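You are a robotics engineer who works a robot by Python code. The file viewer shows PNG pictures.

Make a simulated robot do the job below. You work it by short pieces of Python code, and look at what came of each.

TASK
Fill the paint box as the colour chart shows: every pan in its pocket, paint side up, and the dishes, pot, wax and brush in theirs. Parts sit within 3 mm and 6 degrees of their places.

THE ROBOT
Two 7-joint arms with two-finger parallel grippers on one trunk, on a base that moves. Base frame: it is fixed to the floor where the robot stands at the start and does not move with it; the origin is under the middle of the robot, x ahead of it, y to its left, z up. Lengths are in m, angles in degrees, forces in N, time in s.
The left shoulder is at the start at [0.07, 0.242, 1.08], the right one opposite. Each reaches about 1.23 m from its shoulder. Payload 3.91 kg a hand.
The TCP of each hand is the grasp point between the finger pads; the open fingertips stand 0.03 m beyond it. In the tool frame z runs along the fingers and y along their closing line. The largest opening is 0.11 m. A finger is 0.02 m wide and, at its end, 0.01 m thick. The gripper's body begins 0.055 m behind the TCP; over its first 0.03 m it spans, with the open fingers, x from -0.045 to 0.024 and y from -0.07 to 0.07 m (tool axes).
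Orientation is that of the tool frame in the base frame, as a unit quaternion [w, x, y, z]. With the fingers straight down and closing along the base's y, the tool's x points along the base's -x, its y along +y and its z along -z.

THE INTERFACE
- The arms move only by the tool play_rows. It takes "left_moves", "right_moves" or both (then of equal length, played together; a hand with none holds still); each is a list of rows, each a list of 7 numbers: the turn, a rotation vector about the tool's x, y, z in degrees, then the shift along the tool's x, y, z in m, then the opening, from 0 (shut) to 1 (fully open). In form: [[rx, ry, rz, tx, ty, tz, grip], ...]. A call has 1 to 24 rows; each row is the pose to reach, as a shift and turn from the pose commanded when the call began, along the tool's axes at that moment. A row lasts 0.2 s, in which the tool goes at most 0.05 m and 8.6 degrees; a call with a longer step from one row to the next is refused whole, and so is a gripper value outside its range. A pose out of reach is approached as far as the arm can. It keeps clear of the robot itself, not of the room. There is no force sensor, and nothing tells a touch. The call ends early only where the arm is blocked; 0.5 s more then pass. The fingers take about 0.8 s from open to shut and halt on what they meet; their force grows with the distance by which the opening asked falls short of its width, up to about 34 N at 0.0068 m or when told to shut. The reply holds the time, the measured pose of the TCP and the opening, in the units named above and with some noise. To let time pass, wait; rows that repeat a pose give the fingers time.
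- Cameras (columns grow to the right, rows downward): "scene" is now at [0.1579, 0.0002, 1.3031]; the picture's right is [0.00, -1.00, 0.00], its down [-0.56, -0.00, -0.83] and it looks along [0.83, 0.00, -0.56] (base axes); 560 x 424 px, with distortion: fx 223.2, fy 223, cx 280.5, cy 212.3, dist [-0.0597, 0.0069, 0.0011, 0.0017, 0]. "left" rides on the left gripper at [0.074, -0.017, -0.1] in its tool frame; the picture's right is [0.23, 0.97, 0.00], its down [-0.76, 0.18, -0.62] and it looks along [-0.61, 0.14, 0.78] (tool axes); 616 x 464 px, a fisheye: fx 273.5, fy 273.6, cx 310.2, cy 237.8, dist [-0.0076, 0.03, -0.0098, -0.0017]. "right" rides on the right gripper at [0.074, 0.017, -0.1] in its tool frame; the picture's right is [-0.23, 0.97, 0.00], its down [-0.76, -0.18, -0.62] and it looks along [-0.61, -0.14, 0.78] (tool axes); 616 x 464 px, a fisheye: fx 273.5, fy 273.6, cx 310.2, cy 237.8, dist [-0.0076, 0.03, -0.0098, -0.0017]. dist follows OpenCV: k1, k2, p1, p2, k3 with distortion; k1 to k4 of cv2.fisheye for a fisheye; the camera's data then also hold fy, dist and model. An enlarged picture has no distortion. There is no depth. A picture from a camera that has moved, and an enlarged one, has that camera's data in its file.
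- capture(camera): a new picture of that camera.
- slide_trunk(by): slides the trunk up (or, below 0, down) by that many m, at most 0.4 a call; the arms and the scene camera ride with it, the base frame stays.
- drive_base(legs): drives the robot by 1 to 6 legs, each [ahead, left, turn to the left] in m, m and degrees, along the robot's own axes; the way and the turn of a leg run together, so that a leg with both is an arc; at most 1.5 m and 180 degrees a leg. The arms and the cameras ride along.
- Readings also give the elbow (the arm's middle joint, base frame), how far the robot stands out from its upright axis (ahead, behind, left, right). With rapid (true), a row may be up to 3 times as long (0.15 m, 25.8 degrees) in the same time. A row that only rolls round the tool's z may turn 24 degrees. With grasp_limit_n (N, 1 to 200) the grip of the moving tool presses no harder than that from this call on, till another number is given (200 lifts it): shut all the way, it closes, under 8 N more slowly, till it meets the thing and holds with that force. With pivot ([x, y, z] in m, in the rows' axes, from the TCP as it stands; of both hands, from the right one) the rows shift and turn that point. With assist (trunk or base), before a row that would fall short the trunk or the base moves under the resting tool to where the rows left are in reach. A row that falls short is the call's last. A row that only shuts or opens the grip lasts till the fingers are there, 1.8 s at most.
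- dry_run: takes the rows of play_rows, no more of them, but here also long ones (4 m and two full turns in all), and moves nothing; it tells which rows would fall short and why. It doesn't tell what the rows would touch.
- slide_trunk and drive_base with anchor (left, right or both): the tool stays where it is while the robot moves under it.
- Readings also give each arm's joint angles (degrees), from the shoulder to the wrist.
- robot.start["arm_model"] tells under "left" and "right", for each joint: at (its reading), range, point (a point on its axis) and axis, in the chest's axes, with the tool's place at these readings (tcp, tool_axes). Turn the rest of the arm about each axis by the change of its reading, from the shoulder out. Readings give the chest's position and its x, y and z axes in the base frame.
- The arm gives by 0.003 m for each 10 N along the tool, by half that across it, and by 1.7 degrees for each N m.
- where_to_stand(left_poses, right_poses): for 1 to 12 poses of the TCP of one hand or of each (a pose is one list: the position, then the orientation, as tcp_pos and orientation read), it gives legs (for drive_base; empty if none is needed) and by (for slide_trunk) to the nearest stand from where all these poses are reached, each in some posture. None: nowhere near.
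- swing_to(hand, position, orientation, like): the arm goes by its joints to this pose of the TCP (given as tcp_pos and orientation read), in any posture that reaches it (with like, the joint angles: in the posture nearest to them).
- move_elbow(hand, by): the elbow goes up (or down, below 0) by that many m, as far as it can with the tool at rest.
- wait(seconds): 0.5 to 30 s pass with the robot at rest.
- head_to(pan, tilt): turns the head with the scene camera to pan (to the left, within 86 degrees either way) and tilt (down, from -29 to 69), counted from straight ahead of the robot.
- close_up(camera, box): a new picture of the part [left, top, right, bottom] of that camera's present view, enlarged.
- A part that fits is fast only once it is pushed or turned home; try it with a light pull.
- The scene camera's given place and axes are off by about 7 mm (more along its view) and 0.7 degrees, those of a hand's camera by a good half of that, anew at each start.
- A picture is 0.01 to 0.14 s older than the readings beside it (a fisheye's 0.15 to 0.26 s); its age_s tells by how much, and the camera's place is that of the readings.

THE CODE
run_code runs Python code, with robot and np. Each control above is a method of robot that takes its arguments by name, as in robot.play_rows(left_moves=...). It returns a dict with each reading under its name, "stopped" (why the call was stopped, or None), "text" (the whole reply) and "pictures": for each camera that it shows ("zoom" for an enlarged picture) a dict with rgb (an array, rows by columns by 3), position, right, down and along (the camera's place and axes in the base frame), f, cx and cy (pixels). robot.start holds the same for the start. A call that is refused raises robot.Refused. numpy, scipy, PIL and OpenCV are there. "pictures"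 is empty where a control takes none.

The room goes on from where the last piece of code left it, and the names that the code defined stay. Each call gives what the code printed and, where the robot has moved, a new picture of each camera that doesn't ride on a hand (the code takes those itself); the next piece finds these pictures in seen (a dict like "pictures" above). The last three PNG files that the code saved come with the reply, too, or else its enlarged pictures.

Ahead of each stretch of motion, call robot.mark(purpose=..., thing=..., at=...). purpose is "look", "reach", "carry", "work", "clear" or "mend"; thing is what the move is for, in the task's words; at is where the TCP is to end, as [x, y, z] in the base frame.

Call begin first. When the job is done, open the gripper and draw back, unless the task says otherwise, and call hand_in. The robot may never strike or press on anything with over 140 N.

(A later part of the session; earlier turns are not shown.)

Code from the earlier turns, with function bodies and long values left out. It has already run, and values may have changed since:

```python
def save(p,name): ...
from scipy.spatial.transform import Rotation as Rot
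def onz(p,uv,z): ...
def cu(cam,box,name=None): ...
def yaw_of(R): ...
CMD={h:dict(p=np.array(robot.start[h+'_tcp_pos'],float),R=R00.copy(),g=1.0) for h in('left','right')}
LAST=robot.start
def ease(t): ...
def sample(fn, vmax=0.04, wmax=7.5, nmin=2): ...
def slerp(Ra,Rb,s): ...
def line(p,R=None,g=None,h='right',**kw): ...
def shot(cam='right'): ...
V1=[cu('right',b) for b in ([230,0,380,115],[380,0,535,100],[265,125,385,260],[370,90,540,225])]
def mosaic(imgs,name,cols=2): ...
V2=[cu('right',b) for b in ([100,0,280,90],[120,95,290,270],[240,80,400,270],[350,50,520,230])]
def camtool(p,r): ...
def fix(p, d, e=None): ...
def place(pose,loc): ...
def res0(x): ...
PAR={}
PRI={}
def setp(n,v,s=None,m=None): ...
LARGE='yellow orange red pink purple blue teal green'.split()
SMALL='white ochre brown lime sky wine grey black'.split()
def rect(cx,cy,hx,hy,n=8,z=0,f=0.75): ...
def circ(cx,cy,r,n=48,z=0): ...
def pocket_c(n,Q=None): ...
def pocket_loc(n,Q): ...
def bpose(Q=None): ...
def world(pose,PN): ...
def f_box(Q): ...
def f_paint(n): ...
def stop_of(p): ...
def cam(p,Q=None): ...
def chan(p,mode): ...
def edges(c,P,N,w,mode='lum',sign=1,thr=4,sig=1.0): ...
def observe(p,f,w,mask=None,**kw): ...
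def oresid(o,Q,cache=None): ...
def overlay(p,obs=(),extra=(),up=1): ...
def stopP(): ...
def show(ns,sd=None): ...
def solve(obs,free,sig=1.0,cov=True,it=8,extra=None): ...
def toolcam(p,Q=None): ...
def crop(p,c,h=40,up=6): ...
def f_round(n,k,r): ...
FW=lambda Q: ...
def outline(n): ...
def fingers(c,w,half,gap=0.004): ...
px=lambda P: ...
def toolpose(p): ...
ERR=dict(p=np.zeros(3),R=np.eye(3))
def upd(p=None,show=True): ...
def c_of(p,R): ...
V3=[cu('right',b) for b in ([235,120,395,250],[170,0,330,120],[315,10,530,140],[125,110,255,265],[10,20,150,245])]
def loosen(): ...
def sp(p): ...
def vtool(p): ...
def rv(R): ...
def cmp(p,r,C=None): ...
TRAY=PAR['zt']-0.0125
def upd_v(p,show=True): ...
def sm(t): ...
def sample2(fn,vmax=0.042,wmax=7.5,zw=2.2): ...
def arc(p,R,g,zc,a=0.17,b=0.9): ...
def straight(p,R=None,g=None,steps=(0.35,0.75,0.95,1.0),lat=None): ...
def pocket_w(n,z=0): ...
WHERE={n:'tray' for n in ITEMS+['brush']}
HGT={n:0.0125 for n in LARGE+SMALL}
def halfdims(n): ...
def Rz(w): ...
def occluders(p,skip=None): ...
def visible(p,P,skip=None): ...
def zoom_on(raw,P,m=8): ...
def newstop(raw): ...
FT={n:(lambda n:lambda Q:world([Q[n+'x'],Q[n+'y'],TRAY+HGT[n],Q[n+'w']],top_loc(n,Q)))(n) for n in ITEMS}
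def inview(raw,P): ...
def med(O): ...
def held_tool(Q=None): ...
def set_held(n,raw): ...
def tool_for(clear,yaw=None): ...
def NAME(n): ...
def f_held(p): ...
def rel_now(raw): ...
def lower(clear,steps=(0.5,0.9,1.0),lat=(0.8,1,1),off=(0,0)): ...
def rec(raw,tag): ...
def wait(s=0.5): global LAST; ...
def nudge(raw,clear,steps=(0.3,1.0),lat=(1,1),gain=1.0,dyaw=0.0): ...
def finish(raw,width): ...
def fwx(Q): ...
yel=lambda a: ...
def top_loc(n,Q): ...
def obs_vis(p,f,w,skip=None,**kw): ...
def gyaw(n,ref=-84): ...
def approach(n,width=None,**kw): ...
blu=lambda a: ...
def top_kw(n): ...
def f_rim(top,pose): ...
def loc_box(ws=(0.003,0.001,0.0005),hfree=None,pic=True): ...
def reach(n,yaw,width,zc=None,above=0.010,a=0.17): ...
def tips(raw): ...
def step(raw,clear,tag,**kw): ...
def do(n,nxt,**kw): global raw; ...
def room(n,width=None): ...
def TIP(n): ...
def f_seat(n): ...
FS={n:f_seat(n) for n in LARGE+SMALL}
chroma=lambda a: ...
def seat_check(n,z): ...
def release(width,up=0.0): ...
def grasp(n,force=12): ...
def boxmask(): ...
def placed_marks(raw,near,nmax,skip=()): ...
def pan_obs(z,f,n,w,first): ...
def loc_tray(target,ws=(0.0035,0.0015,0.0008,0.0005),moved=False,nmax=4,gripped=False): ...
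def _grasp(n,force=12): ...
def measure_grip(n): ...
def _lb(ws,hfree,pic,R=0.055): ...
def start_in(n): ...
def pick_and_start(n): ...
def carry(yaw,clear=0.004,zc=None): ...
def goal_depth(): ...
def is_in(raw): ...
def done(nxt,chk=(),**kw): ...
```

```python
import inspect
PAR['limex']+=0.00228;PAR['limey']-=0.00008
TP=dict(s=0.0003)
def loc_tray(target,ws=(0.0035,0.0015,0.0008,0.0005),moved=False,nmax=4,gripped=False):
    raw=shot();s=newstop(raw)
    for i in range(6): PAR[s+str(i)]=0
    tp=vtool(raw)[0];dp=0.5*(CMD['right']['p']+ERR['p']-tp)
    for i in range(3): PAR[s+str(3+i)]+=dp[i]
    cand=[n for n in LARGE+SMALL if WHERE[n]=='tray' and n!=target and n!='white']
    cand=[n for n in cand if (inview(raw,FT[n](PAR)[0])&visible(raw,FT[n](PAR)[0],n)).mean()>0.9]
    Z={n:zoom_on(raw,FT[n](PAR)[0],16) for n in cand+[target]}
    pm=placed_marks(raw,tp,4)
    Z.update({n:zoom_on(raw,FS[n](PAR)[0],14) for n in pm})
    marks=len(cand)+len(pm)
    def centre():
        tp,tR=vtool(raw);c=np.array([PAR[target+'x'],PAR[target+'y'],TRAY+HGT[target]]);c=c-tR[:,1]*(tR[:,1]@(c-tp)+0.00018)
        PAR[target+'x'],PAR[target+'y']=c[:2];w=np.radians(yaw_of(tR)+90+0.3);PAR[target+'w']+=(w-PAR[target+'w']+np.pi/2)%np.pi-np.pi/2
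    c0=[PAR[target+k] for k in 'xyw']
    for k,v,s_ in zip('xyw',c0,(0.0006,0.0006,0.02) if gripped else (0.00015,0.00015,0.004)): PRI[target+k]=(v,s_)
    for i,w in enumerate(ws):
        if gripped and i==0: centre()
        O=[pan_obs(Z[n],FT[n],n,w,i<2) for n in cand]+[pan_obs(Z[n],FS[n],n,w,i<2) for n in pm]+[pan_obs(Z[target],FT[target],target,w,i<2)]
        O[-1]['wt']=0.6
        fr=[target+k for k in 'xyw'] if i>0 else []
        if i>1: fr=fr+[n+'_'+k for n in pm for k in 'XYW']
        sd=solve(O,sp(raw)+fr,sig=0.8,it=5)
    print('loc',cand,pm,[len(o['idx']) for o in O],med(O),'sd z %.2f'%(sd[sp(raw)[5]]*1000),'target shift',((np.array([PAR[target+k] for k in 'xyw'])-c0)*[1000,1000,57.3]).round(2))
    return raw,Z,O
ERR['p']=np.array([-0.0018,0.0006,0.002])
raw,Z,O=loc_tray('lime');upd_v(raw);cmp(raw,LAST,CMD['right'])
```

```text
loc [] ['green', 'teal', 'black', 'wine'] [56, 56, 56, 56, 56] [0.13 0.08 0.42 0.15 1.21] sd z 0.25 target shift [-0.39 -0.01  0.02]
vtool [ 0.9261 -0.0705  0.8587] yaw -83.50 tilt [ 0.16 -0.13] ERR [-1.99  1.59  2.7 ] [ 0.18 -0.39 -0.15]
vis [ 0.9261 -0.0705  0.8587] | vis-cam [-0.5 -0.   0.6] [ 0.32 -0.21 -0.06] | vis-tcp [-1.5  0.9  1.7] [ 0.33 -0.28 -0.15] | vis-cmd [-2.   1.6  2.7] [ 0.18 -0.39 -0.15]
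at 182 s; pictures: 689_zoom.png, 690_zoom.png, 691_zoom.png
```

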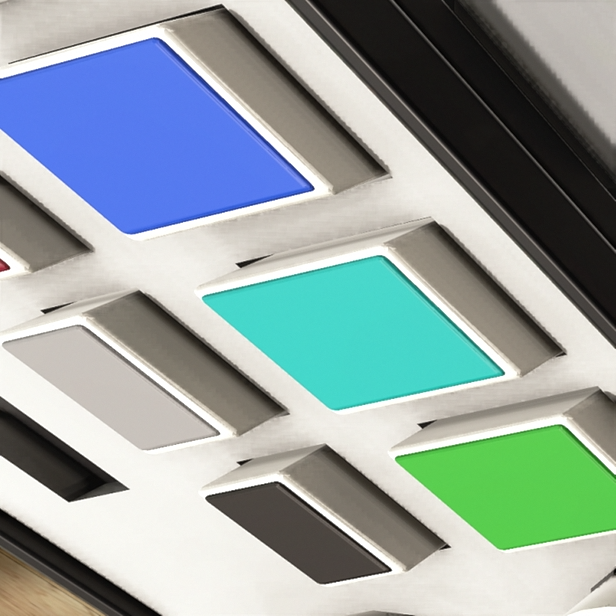

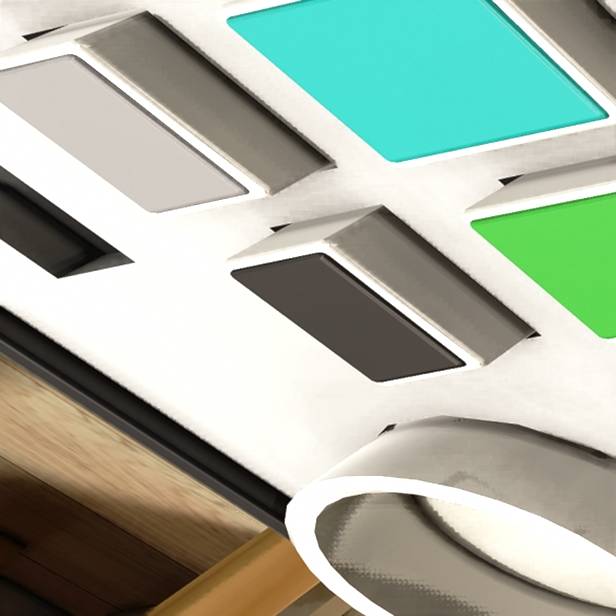

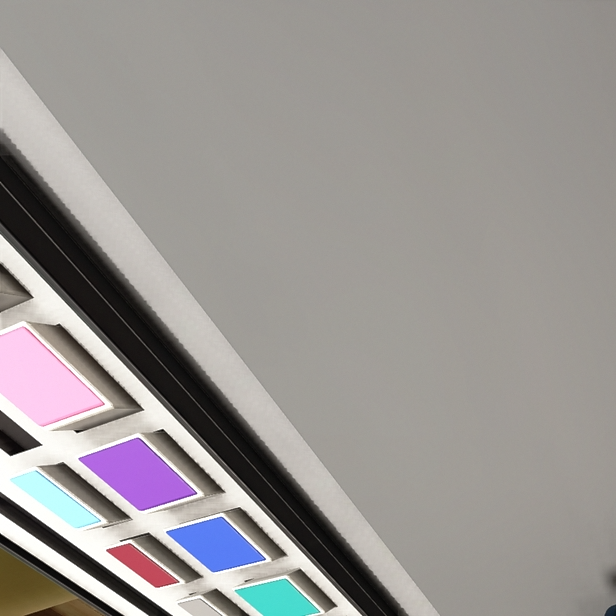

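```python
for k,v in dict(tx=0.8905,ty=0.0345,tw=np.radians(5.96),thx=0.0945,thy=0.1775).items(): setp(k,v,0.01)
def f_tray(Q): return world([Q['tx'],Q['ty'],TRAY,Q['tw']],rect(0,0,Q['thx'],Q['thy'],n=70,f=0.97))
SIDE=np.repeat(np.arange(4),70)
tv=[V2[1],V2[2],V2[3],V3[1],V3[2],V3[3],V3[4],V1[2]]
for w in(0.003,0.001,0.0006):
    Ot=[observe(p,f_tray,w,thr=3) for p in tv]
    sd=solve(Ot,['tx','ty','tw','thx','thy'],sig=0.5)
show(['tx','ty','tw','thx','thy'],sd);print([np.bincount(SIDE[o['idx']],minlength=4).tolist() for o in Ot],med(Ot))
mosaic([overlay(p,Ot) for p in (V2[1],V2[3],V3[2],V1[2],V2[2],V3[4])],'o.png',3)
```

```text
tx=891.32(0.02), ty=33.94(0.01), tw=5.97(0.12), thx=95.13(0.02), thy=178.20(0.01)
[[7, 31, 0, 24], [28, 4, 0, 0], [6, 29, 63, 0], [0, 19, 0, 0], [26, 0, 42, 0], [0, 26, 0, 0], [0, 50, 0, 0], [20, 0, 0, 53]] [1.18 0.1  0.09 1.01 0.07 0.7  0.24 0.15]
at 182 s; pictures: o.png
```

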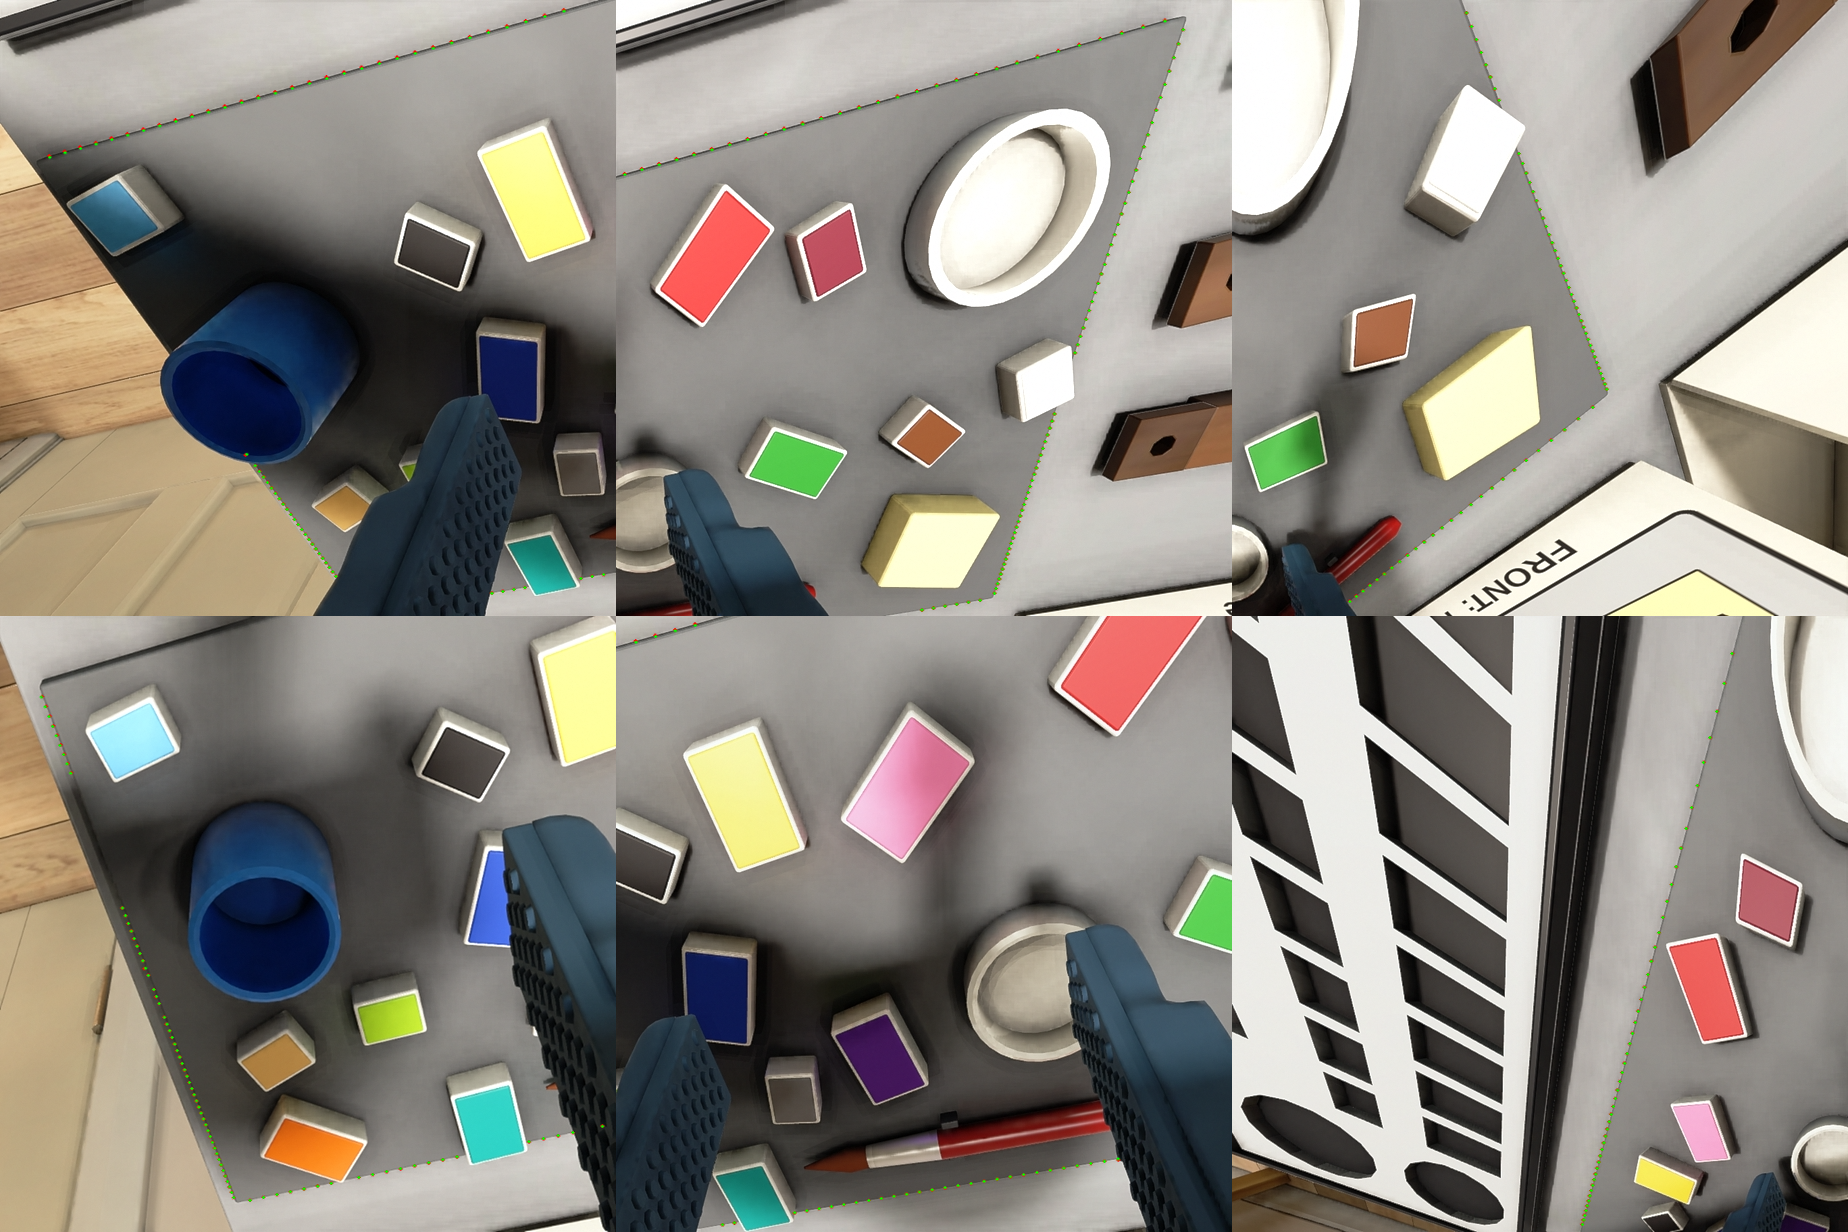

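```python
def traymask(p):
    c=Rz(PAR['tw']).T@(cam(p)['position']-[PAR['tx'],PAR['ty'],0])
    ok=np.array([c[0]<PAR['thx']-.003,c[0]>-PAR['thx']+.003,c[1]<PAR['thy']-.003,c[1]>-PAR['thy']+.003]);return ok[SIDE]
for w in(0.001,0.0006):
    Ot=[observe(p,f_tray,w,mask=traymask(p),thr=3) for p in tv]
    sd=solve(Ot,['tx','ty','tw','thx','thy'],sig=0.5)
show(['tx','ty','tw','thx','thy'],sd);print(med(Ot))
def tray_zooms(raw):
    Pt=f_tray(PAR)[0];k=inview(raw,Pt)&visible(raw,Pt)&traymask(raw);out=[];c=cam(raw)
    d=np.linalg.norm(Pt-c['position'],axis=1);ang=((Pt-c['position'])@c['along'])/d
    for s in range(4):
        kk=k&(SIDE==s)&(d<0.27)
        if kk.sum()<6: continue
        j=np.argmax(np.where(kk,ang-2*d,-9));out.append(zoom_on(raw,Pt[kk&(np.linalg.norm(Pt-Pt[j],axis=1)<0.06)],10))
    return out
def tray_obs(z,w): return observe(z,f_tray,w,mask=traymask(z)&visible(z,f_tray(PAR)[0]),thr=2.5)
def loc_tray(target,ws=(0.0035,0.0015,0.0008,0.0005),moved=False,nmax=4,gripped=False):
    raw=shot();s=newstop(raw)
    for i in range(6): PAR[s+str(i)]=0
    tp=vtool(raw)[0];dp=0.5*(CMD['right']['p']+ERR['p']-tp)
    for i in range(3): PAR[s+str(3+i)]+=dp[i]
    cand=[n for n in LARGE+SMALL if WHERE[n]=='tray' and n!=target and n!='white']
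    cand=[n for n in cand if (inview(raw,FT[n](PAR)[0])&visible(raw,FT[n](PAR)[0],n)).mean()>0.9]
    Z={n:zoom_on(raw,FT[n](PAR)[0],16) for n in cand+[target]};Zt=tray_zooms(raw)
    def centre():
        tp,tR=vtool(raw);c=np.array([PAR[target+'x'],PAR[target+'y'],TRAY+HGT[target]]);c=c-tR[:,1]*(tR[:,1]@(c-tp)+0.00018)
        PAR[target+'x'],PAR[target+'y']=c[:2];w=np.radians(yaw_of(tR)+90+0.3);PAR[target+'w']+=(w-PAR[target+'w']+np.pi/2)%np.pi-np.pi/2
    c0=[PAR[target+k] for k in 'xyw']
    for k,v,s_ in zip('xyw',c0,(0.0006,0.0006,0.02) if gripped else (0.0003,0.0003,0.005)): PRI[target+k]=(v,s_)
    for i,w in enumerate(ws):
        if gripped and i==0: centre()
        O=[pan_obs(Z[n],FT[n],n,w,i<2) for n in cand]+[tray_obs(z,w) for z in Zt]+[pan_obs(Z[target],FT[target],target,w,i<2)]
        O[-1]['wt']=0.6
        sd=solve(O,sp(raw)+([target+k for k in 'xyw'] if i>0 else []),sig=0.6,it=5)
    print('loc',cand,[len(o['idx']) for o in O],med(O),'sd z %.2f'%(sd[sp(raw)[5]]*1000),'target shift',((np.array([PAR[target+k] for k in 'xyw'])-c0)*[1000,1000,57.3]).round(2))
    return raw,Z,O
PAR['limex']+=0.00039
raw,Z,O=loc_tray('lime');upd_v(raw);cmp(raw,LAST,CMD['right'])
mosaic([overlay(o['p'],O) for o in O],'o.png',2)
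```

```text
tx=891.37(0.02), ty=33.95(0.01), tw=5.97(0.13), thx=95.08(0.02), thy=178.19(0.01)
[0.07 0.09 0.08 0.21 0.09 0.09 0.44 0.15]
loc [] [25, 24, 18, 56] [0.12 0.08 0.18 0.35] sd z 0.09 target shift [-0.72 -0.45 -0.1 ]
vtool [ 0.9261 -0.0719  0.8568] yaw -83.80 tilt [0.14 0.37] ERR [-2.08  0.12  0.75] [ 0.16  0.11 -0.44]
vis [ 0.9261 -0.0719  0.8568] | vis-cam [-0.6 -1.5 -1.4] [ 0.3   0.29 -0.36] | vis-tcp [-1.5 -0.5 -0.2] [ 0.31  0.22 -0.45] | vis-cmd [-2.1  0.1  0.8] [ 0.16  0.11 -0.44]
at 182 s; pictures: o.png
```

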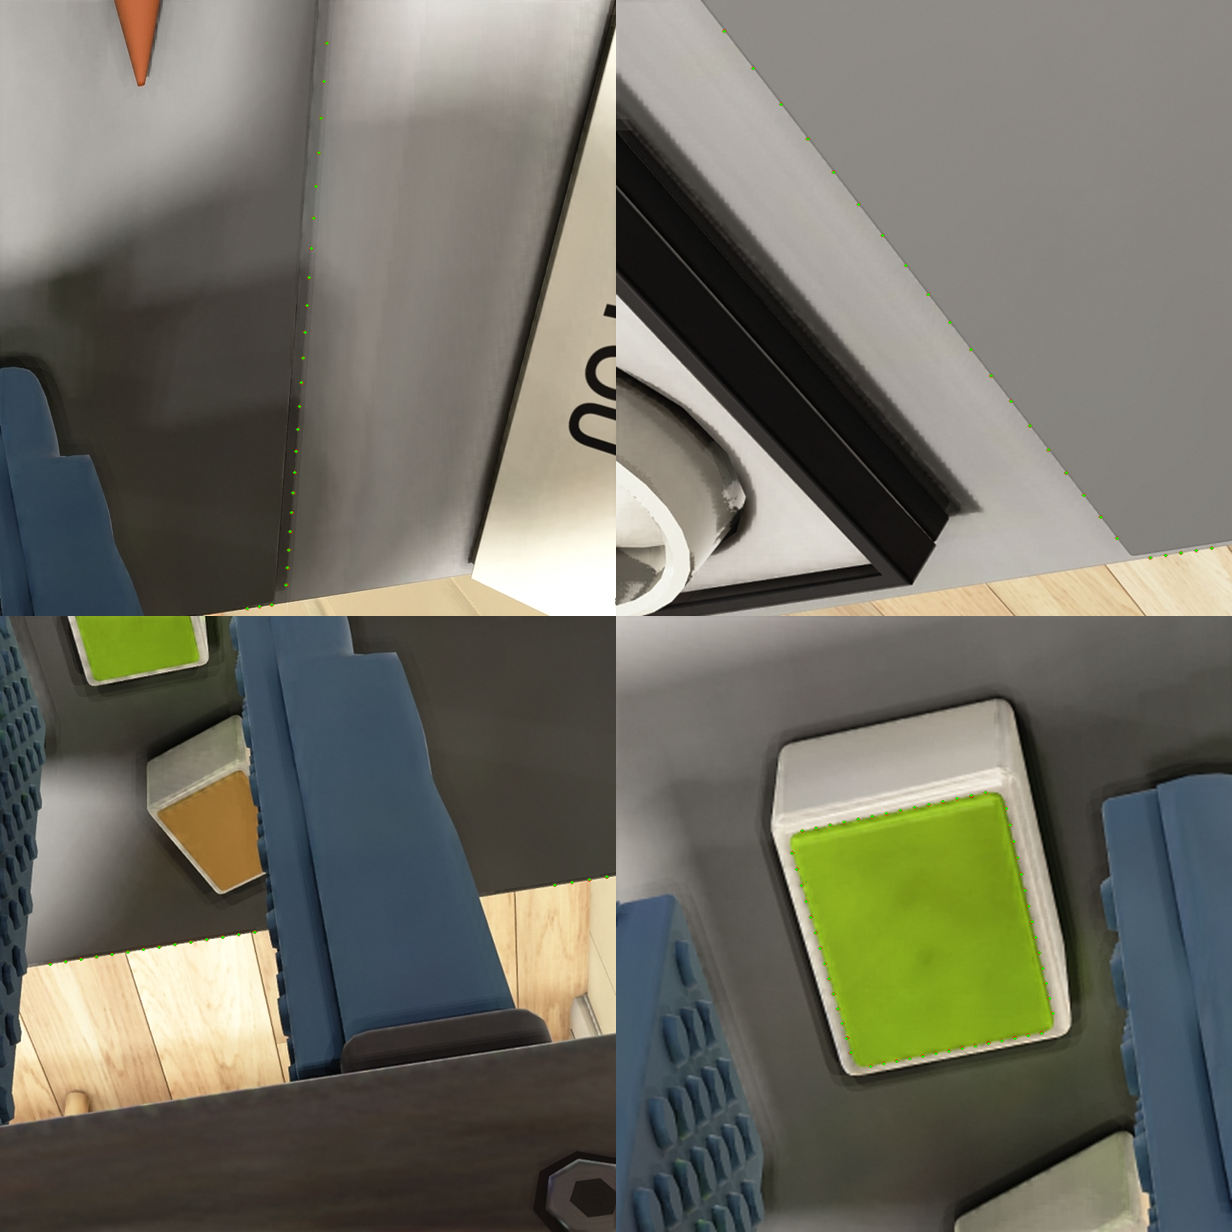

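```python
from scipy.ndimage import gaussian_laplace
def tray_obs(z,w):
    m=traymask(z)&visible(z,f_tray(PAR)[0])
    if w>0.001:
        # thin dark line at the edge: its outer flank in a valley-filtered picture
        return observe(z,f_tray,w,mask=m,mode=lambda a:-np.maximum(gaussian_laplace(np.log(a.mean(2)+10),0.9),0)*600,thr=1.5,sig=0.8)
    return observe(z,f_tray,w*0.7,mask=m,thr=1.5,sig=0.7)
PAR['limex']+=0.00072;PAR['limey']+=0.00045
ERR['p']=np.array([-0.0018,0.0006,0.002])
raw,Z,O=loc_tray('lime');upd_v(raw);cmp(raw,LAST,CMD['right'])
mosaic([overlay(o['p'],O) for o in O],'o.png',2)
```

```text
loc [] [24, 25, 17, 56] [0.21 0.04 0.5  0.49] sd z 0.09 target shift [0.63 0.19 0.08]
vtool [ 0.9277 -0.0707  0.8577] yaw -83.68 tilt [0.02 0.67] ERR [-0.45  1.34  1.68] [ 0.04  0.4  -0.33]
vis [ 0.9277 -0.0707  0.8577] | vis-cam [ 1.1 -0.3 -0.4] [ 0.18  0.59 -0.24] | vis-tcp [0.1 0.7 0.7] [ 0.19  0.51 -0.33] | vis-cmd [-0.4  1.3  1.7] [ 0.04  0.4  -0.33]
at 182 s; pictures: o.png
```

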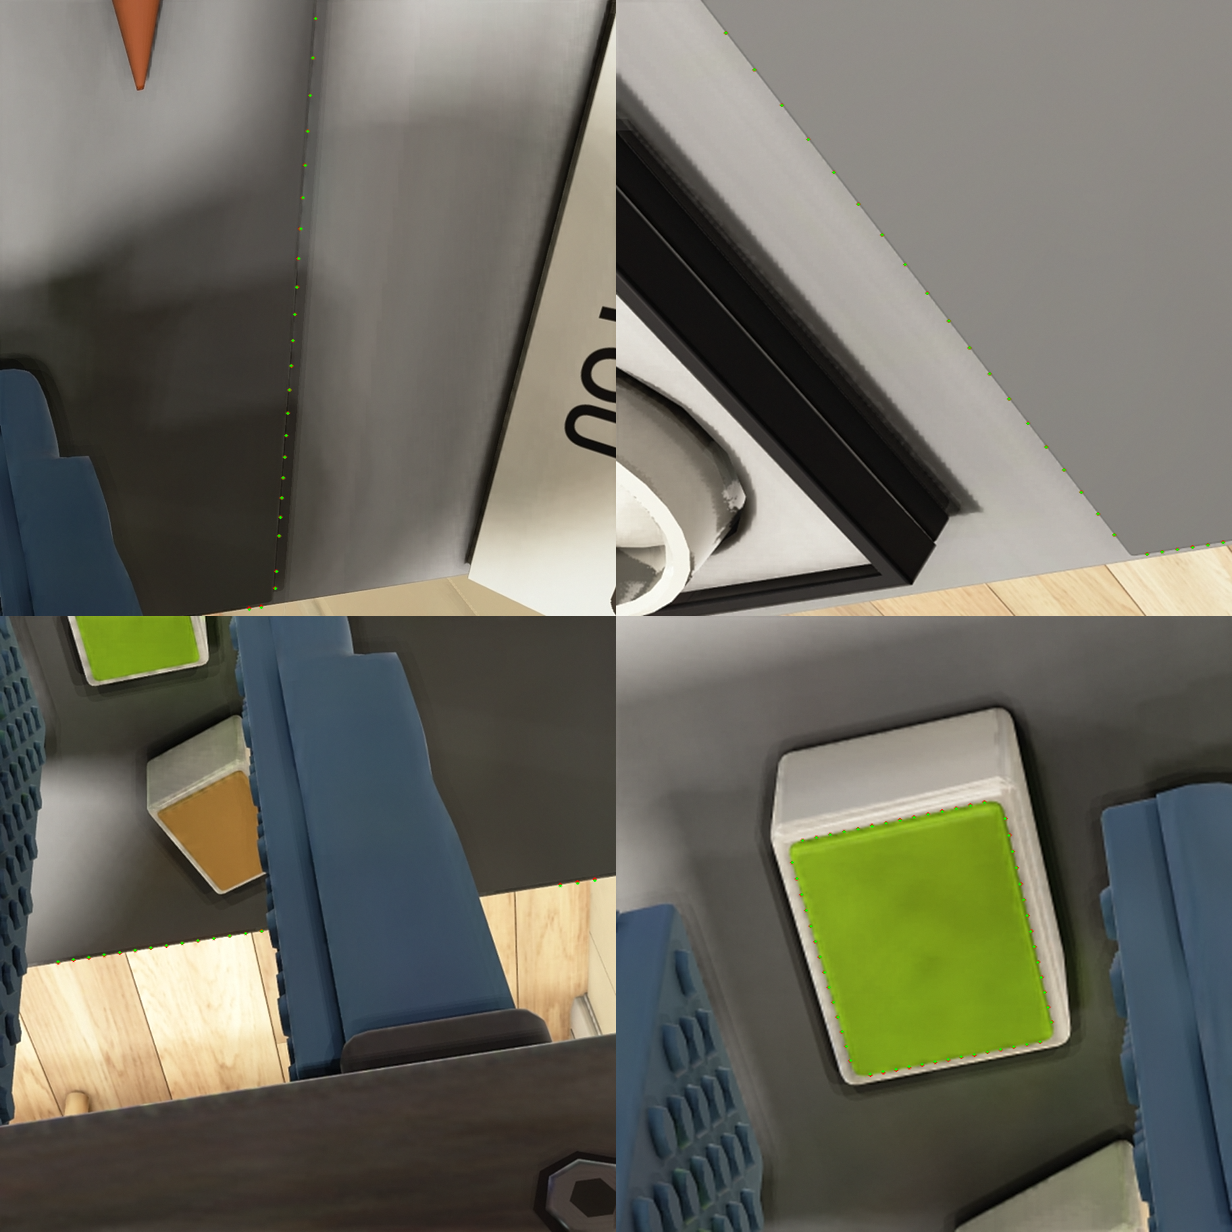

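```python
_ns=newstop
def newstop(raw):
    s=_ns(raw)
    for i in range(3): PRI[s+str(i)]=(0,np.radians(0.13))
    return s
ERR['R']=Rot.from_rotvec([0,0.15,-0.3],degrees=True).as_matrix()
print(room('brown',0.023))
do('lime','brown',width=0.023)
```

```text
{'white': 3.4}
width 0.0155
loc [] [28, 25, 14, 41] [0.25 0.03 0.07 0.45] sd z 0.08 target shift [-0.56 -0.92  0.41]
held lime [-1.04 -0.19 24.91] X axis in tool [ 0.009   1.     -0.0022] Z [ 0.0013 -0.0022 -1.    ]
vtool [ 0.9265 -0.0714  0.8439] yaw -83.72 tilt [0.06 0.13] ERR [-0.87  1.45  2.82] [ 0.06  0.28 -0.1 ]
11 rows
locbox ['red', 'orange', 'yellow'] [18, 85, 106, 56, 56, 56, 39] [0.82 0.47 0.27 0.26 0.19 0.23 0.81] sd [0.09 0.11 0.04] held [-1.03 -0.19 24.91] hw -0.01
  REL bottom-pocket mm [-0.37  0.03  4.22] yaw 0.11 tilt [-0.08 -0.03]
vtool [0.7003 0.0285 0.8556] yaw -85.28 tilt [0.1  0.05] ERR [-1.83  0.74  2.64] [-0.09  0.02 -0.02]
  move mm [ 0.33 -0.   -8.42] dyaw 0.00
locbox ['red', 'orange', 'yellow'] [16, 79, 106, 56, 56, 56, 38] [0.61 0.45 0.25 0.27 0.22 0.22 0.72] sd [0.08 0.1  0.03] held [-1.04 -0.19 24.91] hw 0.03
  REL bottom-pocket mm [-0.23 -0.53 -3.82] yaw -0.38 tilt [-0.06  0.04]
vtool [0.7005 0.028  0.8476] yaw -85.73 tilt [0.03 0.06] ERR [-1.96  0.23  3.01] [-0.15  0.03 -0.47]
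  q [86.5, 27.5, -91.0, 107.2, -94.2, 88.2, -14.8]
  tips 3.58 goal -4.20
locbox ['red', 'orange', 'yellow'] [22, 77, 106, 56, 56, 56, 56] [1.51 0.45 0.32 0.26 0.15 0.22 2.02] sd [0.08 0.1  0.03] held [-0.1  -0.19 24.91] hw 0.03
  REL bottom-pocket mm [-0.38  0.34 -4.28] yaw -0.42 tilt [-0.1  -0.04]
vtool [0.7004 0.0278 0.8471] yaw -85.77 tilt [0.11 0.03] ERR [-2.14  0.1   2.56] [-0.07  0.   -0.51]
  SEAT lime dX dY dZ mm, yaw [-0.11  0.01  0.58  0.06] 56 [0.16]
10 rows
loc [] [30, 15, 53, 56] [0.42 0.45 0.11 0.69] sd z 0.22 target shift [ 0.4  -0.07  0.07]
vtool [0.8804 0.1612 0.8588] yaw -124.99 tilt [0.36 0.2 ] ERR [-1.54  0.59  2.76] [0.29 0.2  0.02]
  map change 0.4 -0.07 0.07
at 192 s; pictures: scene, g.png, o.png
```

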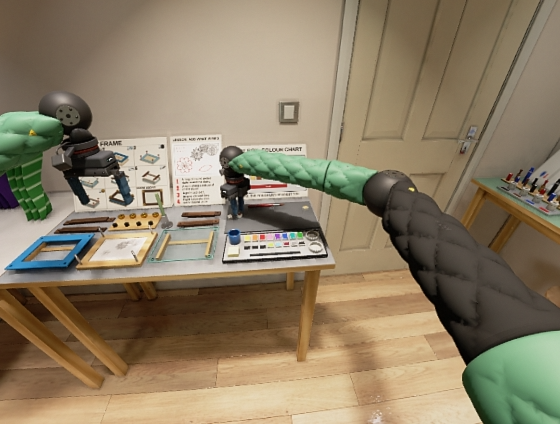

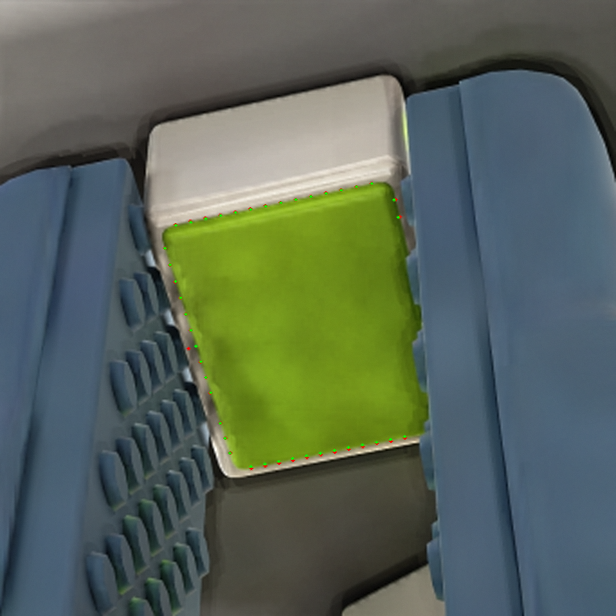

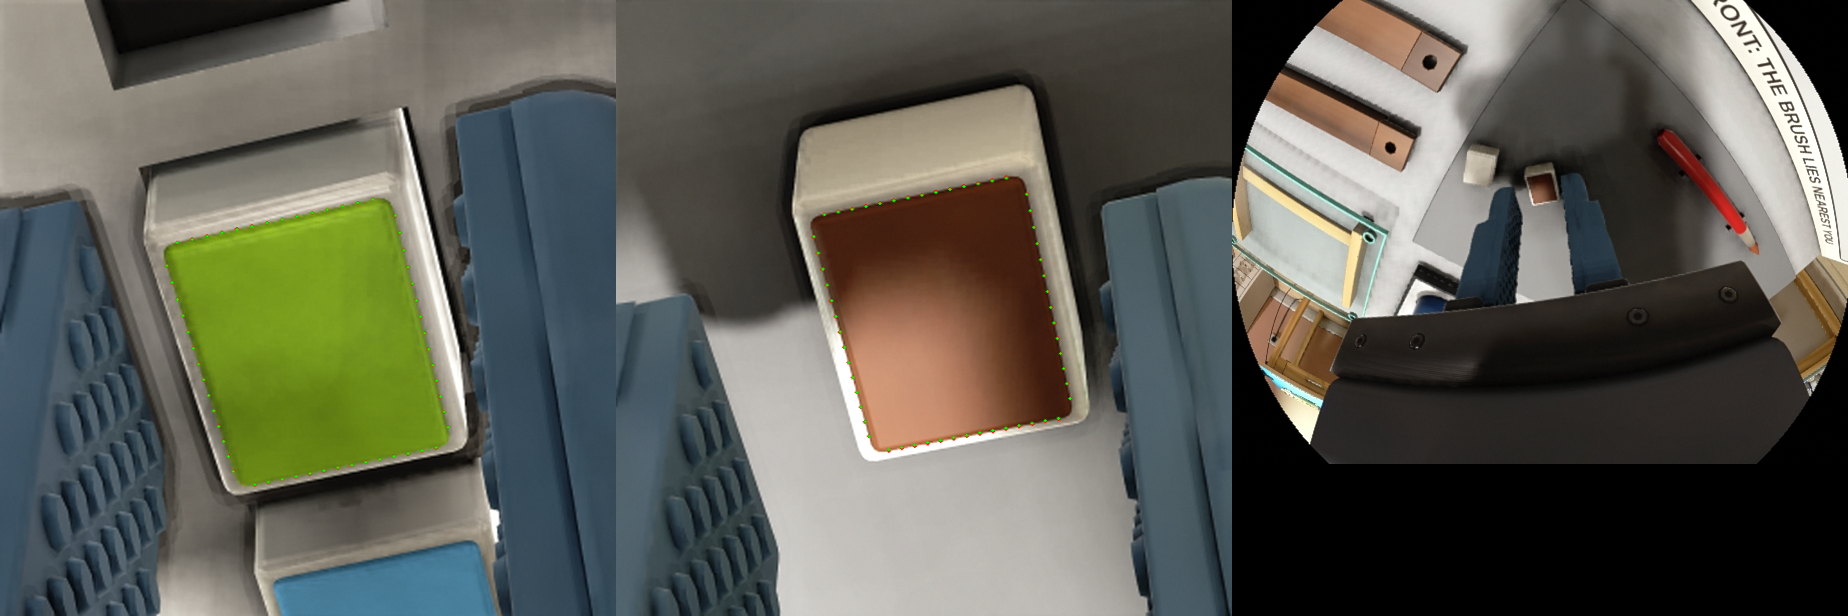

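```python
rw=shot();zw=zoom_on(rw,FT['white'](PAR)[0],18)
mosaic([overlay(zw,extra=[FT['white'](PAR)[0]],up=2)],'o.png',1)
zbr1=cu('right',[415,115,480,185]);zbr2=cu('right',[470,175,540,265]);save(zbr1,'b1.png');save(zbr2,'b2.png')
```

```text
at 192 s; pictures: o.png, b1.png, b2.png
```

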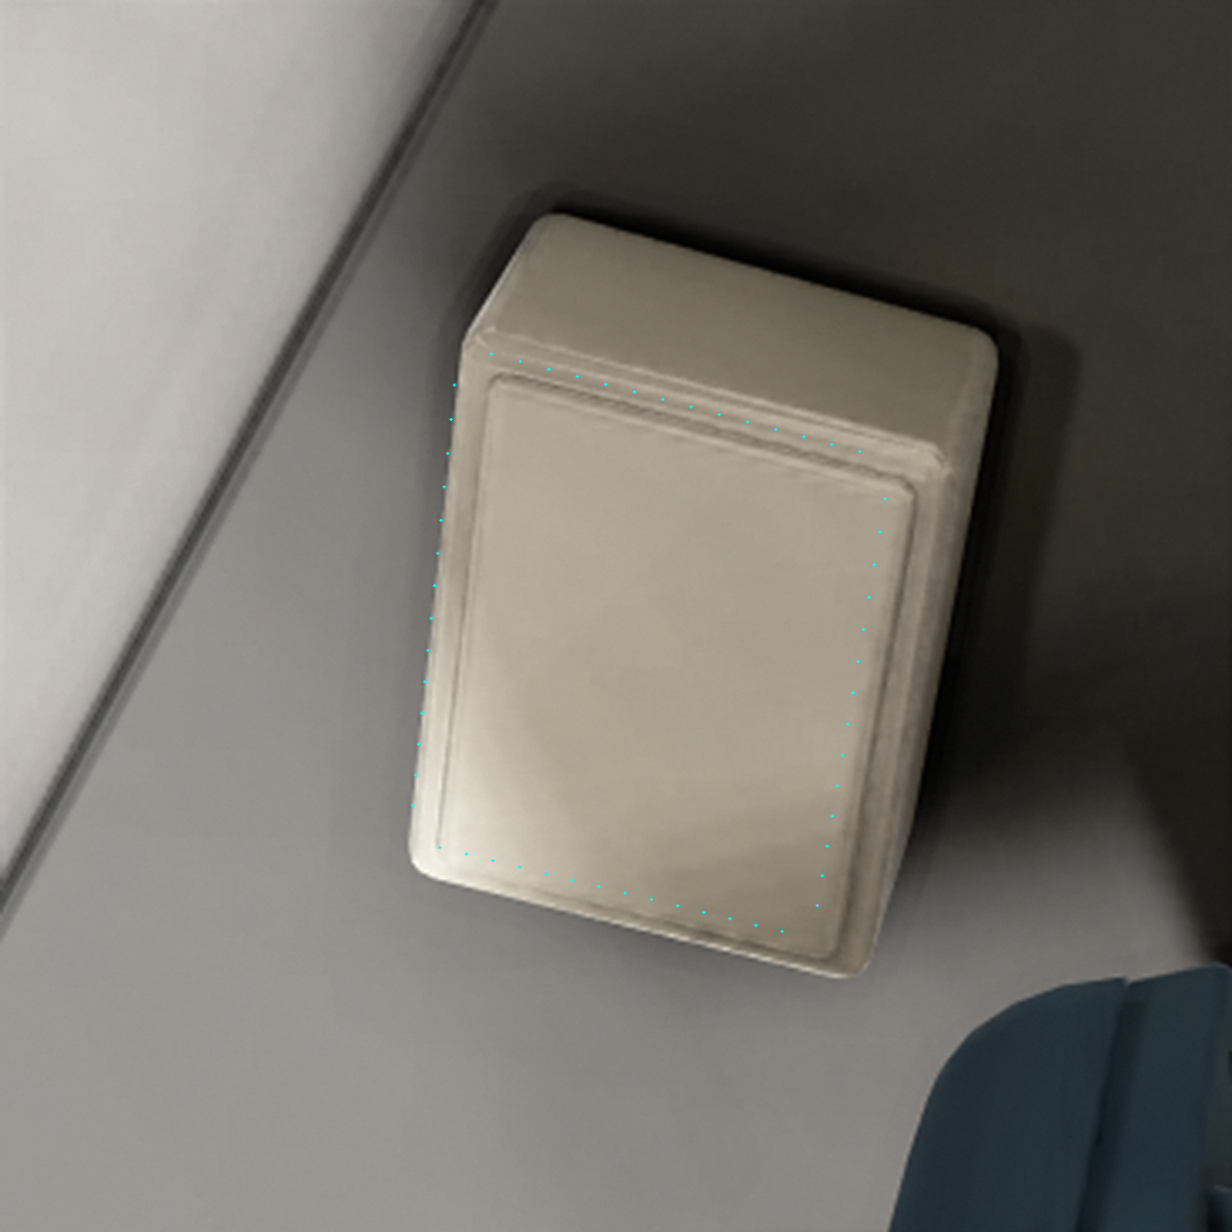

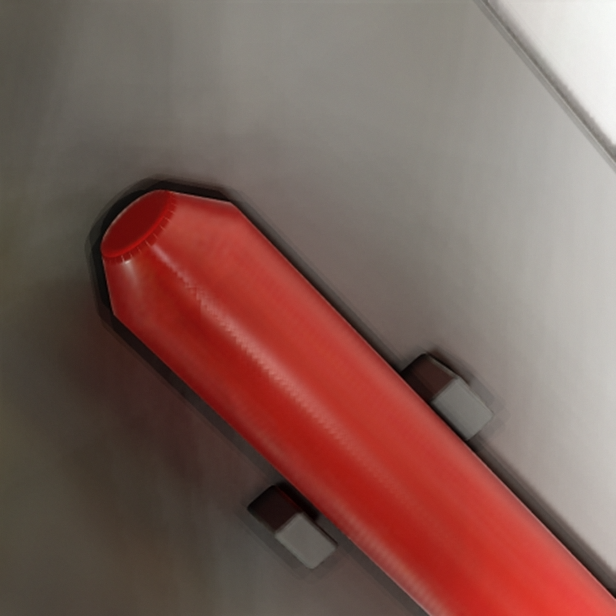

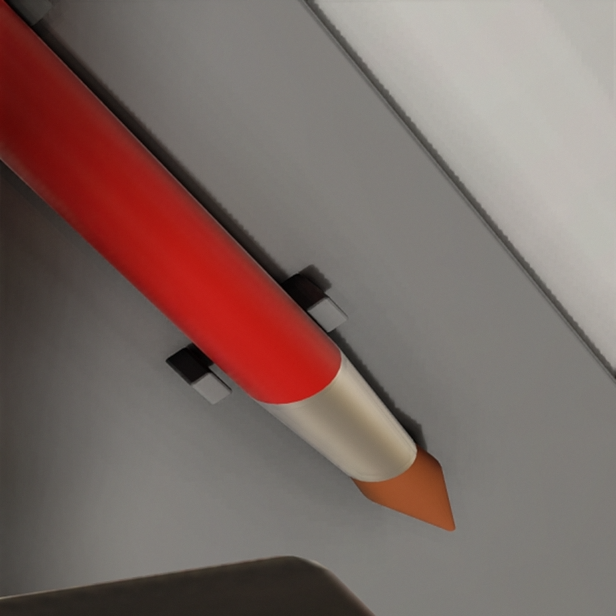

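```python
q4=onz(cam(zw),np.array([(493,372),(921,481),(838,962),(434,866)])/2-0.25,PAR['zt']);e=(q4[1]-q4[0]+q4[2]-q4[3]);e2=(q4[3]-q4[0]+q4[2]-q4[1])
print(np.linalg.norm(e)/2,np.linalg.norm(e2)/2)
PAR['whitex'],PAR['whitey']=q4[:,:2].mean(0);PAR['whitew']=(np.arctan2(e2[1],e2[0])+np.pi/2+np.pi/2)%np.pi-np.pi/2
show(['whitex','whitey','whitew']);print(room('brown',0.023))
assert min(list(room('brown',0.023).values())+[9])>1.5
GZ={}
def measure_grip(n):
    raw,Z,O=loc_tray(n,gripped=True);set_held(n,raw);upd_v(raw);rec(raw,'grip '+n);GZ[n]=Z[n]
    return overlay(Z[n],O)
do('brown','ochre',chk=['lime'])
```

```text
0.013802473072437805 0.017997720187429216
whitex=866.66, whitey=194.62, whitew=-63.88
{'white': 2.7}
width 0.0156
loc [] [28, 16, 52, 42] [0.35 0.38 0.16 0.28] sd z 0.25 target shift [-0.5   0.31 -0.01]
held brown [ 0.25 -0.19 24.3 ] X axis in tool [0.0065 1.     0.002 ] Z [-0.0034  0.002  -1.    ]
vtool [0.8801 0.1611 0.8433] yaw -125.83 tilt [-0.22  0.02] ERR [-2.02  0.68  2.91] [ 0.06  0.22 -0.06]
10 rows
locbox ['orange', 'yellow'] [18, 90, 60, 56, 56, 43] [1.23 0.36 0.22 0.26 0.18 0.68] sd [0.11 0.15 0.07] held [ 0.22 -0.19 24.3 ] hw 0.03
  REL bottom-pocket mm [-0.24 -0.14  3.86] yaw -0.15 tilt [ 0.1  -0.27]
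vtool [0.6983 0.0529 0.8546] yaw -85.36 tilt [ 0.07 -0.01] ERR [-1.96  0.21  2.3 ] [ 0.14  0.22 -0.24]
  move mm [ 0.2   0.14 -8.06] dyaw 0.00
locbox ['orange', 'yellow'] [8, 82, 60, 56, 56, 43] [0.86 0.37 0.52 0.2  0.15 0.7 ] sd [0.11 0.14 0.06] held [ 0.21 -0.19 24.3 ] hw 0.07
  REL bottom-pocket mm [ 0.46  0.26 -4.27] yaw -0.15 tilt [ 0.13 -0.47]
vtool [0.699  0.0533 0.8465] yaw -85.31 tilt [0.28 0.04] ERR [-1.47  0.4   2.23] [ 0.34  0.27 -0.2 ]
  q [85.9, 24.9, -90.7, 105.8, -94.7, 88.4, -14.0]
  tips 2.53 goal -4.20
locbox ['lime', 'orange', 'yellow'] [9, 79, 58, 56, 56, 56, 42] [0.5  0.45 0.24 0.12 0.12 0.11 0.38] sd [0.1  0.08 0.05] held [ 1.11 -0.19 24.3 ] hw 0.07
  REL bottom-pocket mm [ 1.21  0.96 -4.34] yaw -0.11 tilt [-0.35 -0.56]
vtool [0.6994 0.053  0.8464] yaw -85.28 tilt [ 0.41 -0.43] ERR [-1.01  0.18  2.16] [ 0.47 -0.2  -0.16]
  SEAT brown dX dY dZ mm, yaw [ 0.39  0.3   0.14 -0.1 ] 56 [0.08]
  SEAT lime dX dY dZ mm, yaw [0.03 0.1  0.09 0.21] 56 [0.11]
11 rows
loc [] [15, 17, 18, 56] [0.11 0.03 0.48 0.31] sd z 0.08 target shift [ 0.11 -0.08  0.14]
vtool [ 0.9359 -0.1082  0.8581] yaw -62.81 tilt [-0.35  0.58] ERR [-2.2   0.67  2.06] [ 0.12  0.38 -0.34]
  map change 0.11 -0.08 0.14
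at 202 s; pictures: scene, g.png, o.png
```

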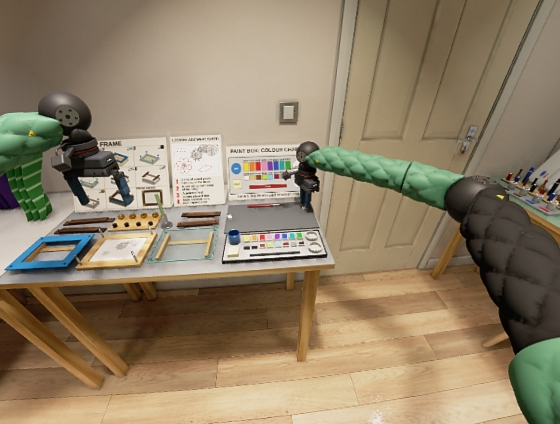

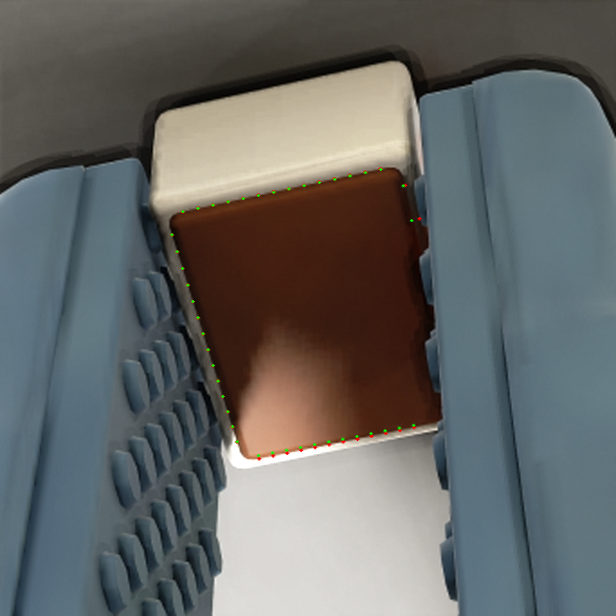

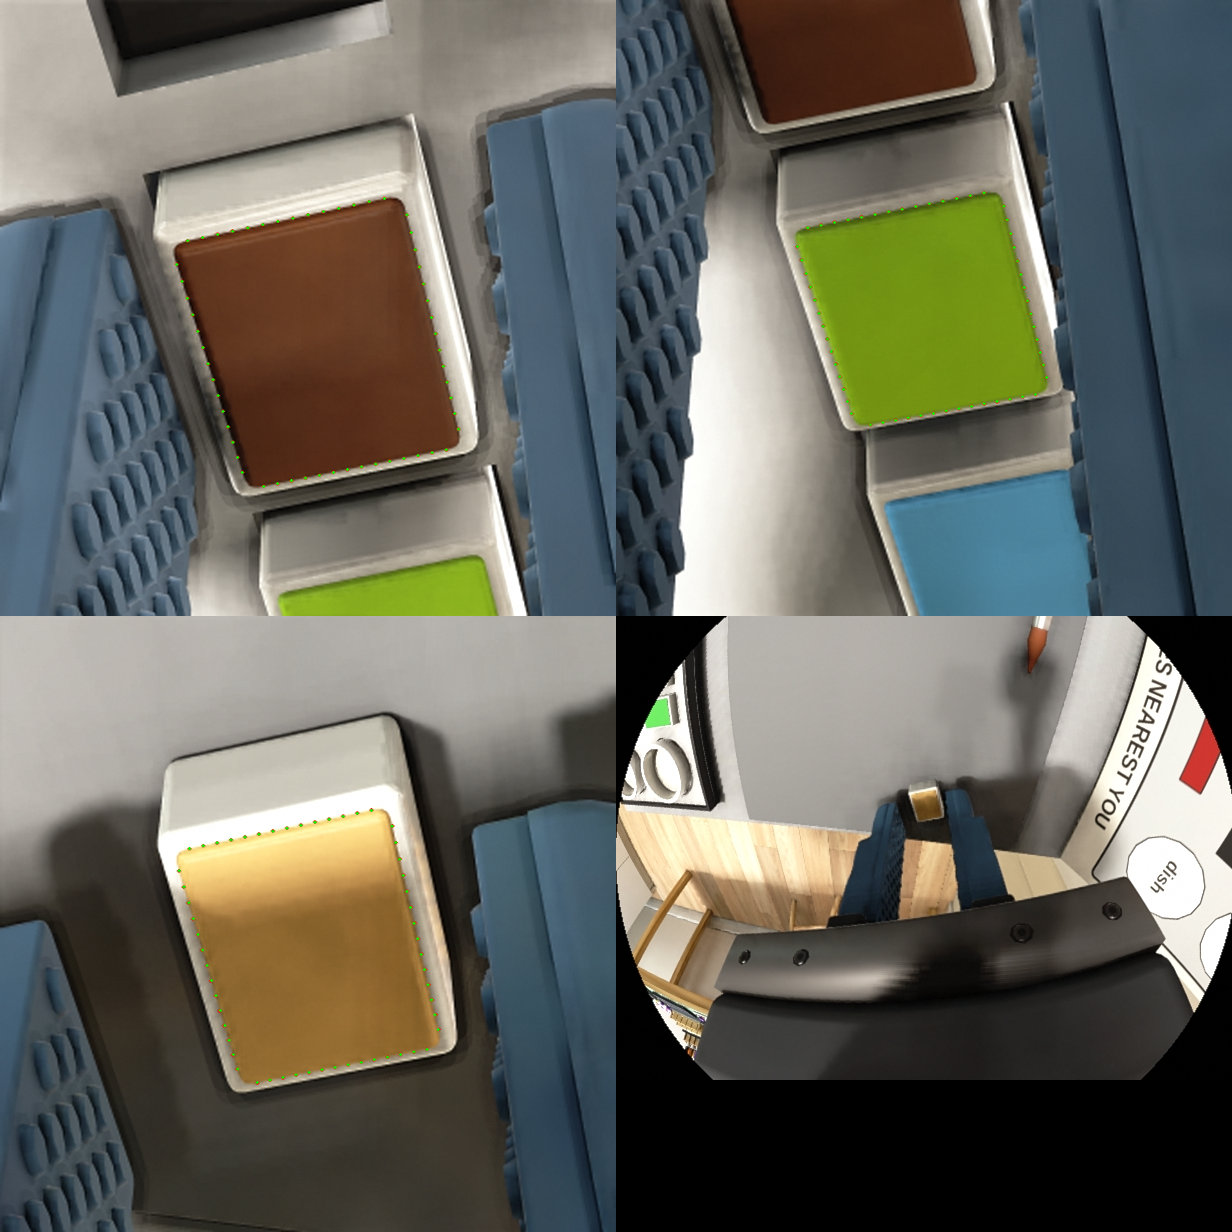

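```python
do('ochre',None)
# silhouette model of a small pan, from the grip pictures of known pans
setp('sb',0.0098,1);setp('st',0.0098,1);setp('sx',0.0079,1)
def sil_loc(Q,near):
    P,N=rect(0,0,Q['sx'],1,n=14,f=0.8)
    P[:28,1]*=0.0095;P[:,2]=-0.0005
    for sl,sg in((slice(28,42),1),(slice(42,56),-1)):
        P[sl,1]=sg*(Q['sb'] if sg==near else Q['st'])
        if sg==near: P[sl,2]=-0.0125
    return P,N
for n in('brown','ochre'):
    z=GZ[n];near=np.sign((Rz(PAR[n+'w']).T@(cam(z)['position']-[PAR[n+'x'],PAR[n+'y'],0]))[1])
    f=lambda Q:world([Q[n+'x'],Q[n+'y'],TRAY+0.0125,Q[n+'w']],sil_loc(Q,near))
    for w in(0.0007,0.0004):
        o=observe(z,f,w,mask=np.arange(56)>=28,sign=-1,thr=3);solve([o],['sb','st'])
    print(n,near,len(o['idx']),med([o]));show(['sb','st'])
mosaic([overlay(z,[o])],'s.png',1)
```

```text
width 0.0153
loc [] [19, 16, 18, 42] [0.07 0.09 0.42 0.31] sd z 0.07 target shift [ 0.59  0.81 -0.01]
held ochre [ 0.71 -0.1  23.39] X axis in tool [ 0.0053  1.     -0.0021] Z [-0.0014 -0.0021 -1.    ]
vtool [ 0.9374 -0.1083  0.8424] yaw -62.81 tilt [-0.13  0.07] ERR [-1.17  0.94  1.54] [-0.01  0.45 -0.36]
12 rows
locbox ['yellow'] [16, 59, 56, 40] [0.57 0.25 0.24 0.6 ] sd [0.17 0.2  0.12] held [ 0.81 -0.1  23.39] hw -0.06
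  REL bottom-pocket mm [ 0.88 -0.45  4.27] yaw -0.15 tilt [-0.27 -0.05]
vtool [0.6969 0.0781 0.8541] yaw -85.37 tilt [-0.02 -0.15] ERR [-0.76  0.08  2.24] [-0.05 -0.16 -0.33]
  move mm [-0.8   0.33 -8.16] dyaw 0.00
locbox ['yellow'] [8, 50, 56, 42] [1.12 0.33 0.16 0.55] sd [0.18 0.19 0.12] held [ 0.8  -0.1  23.39] hw -0.04
  REL bottom-pocket mm [-0.07  0.53 -4.03] yaw 0.07 tilt [-0.4  -0.34]
vtool [0.6958 0.0788 0.8458] yaw -85.14 tilt [ 0.29 -0.26] ERR [-1.05  0.46  2.1 ] [ 0.26 -0.27 -0.09]
  q [86.6, 22.4, -91.0, 104.8, -94.3, 88.4, -12.4]
  tips 1.86 goal -3.89
locbox ['yellow'] [9, 51, 56, 24] [0.96 0.28 0.22 6.81] sd [0.19 0.19 0.12] held [ 1.16 -0.1  23.39] hw -0.04
  REL bottom-pocket mm [-0.26  0.66 -3.76] yaw 0.12 tilt [-0.41 -0.23]
vtool [0.6956 0.0786 0.8461] yaw -85.09 tilt [ 0.17 -0.27] ERR [-1.23  0.29  2.37] [ 0.14 -0.29 -0.05]
  SEAT ochre dX dY dZ mm, yaw [-0.    0.53  0.32  0.36] 56 [0.13]
brown 1.0 27 [0.18]
sb=9.30, st=10.00
ochre 1.0 27 [0.05]
sb=9.33, st=9.82
at 209 s; pictures: scene, g.png, o.png, s.png
```

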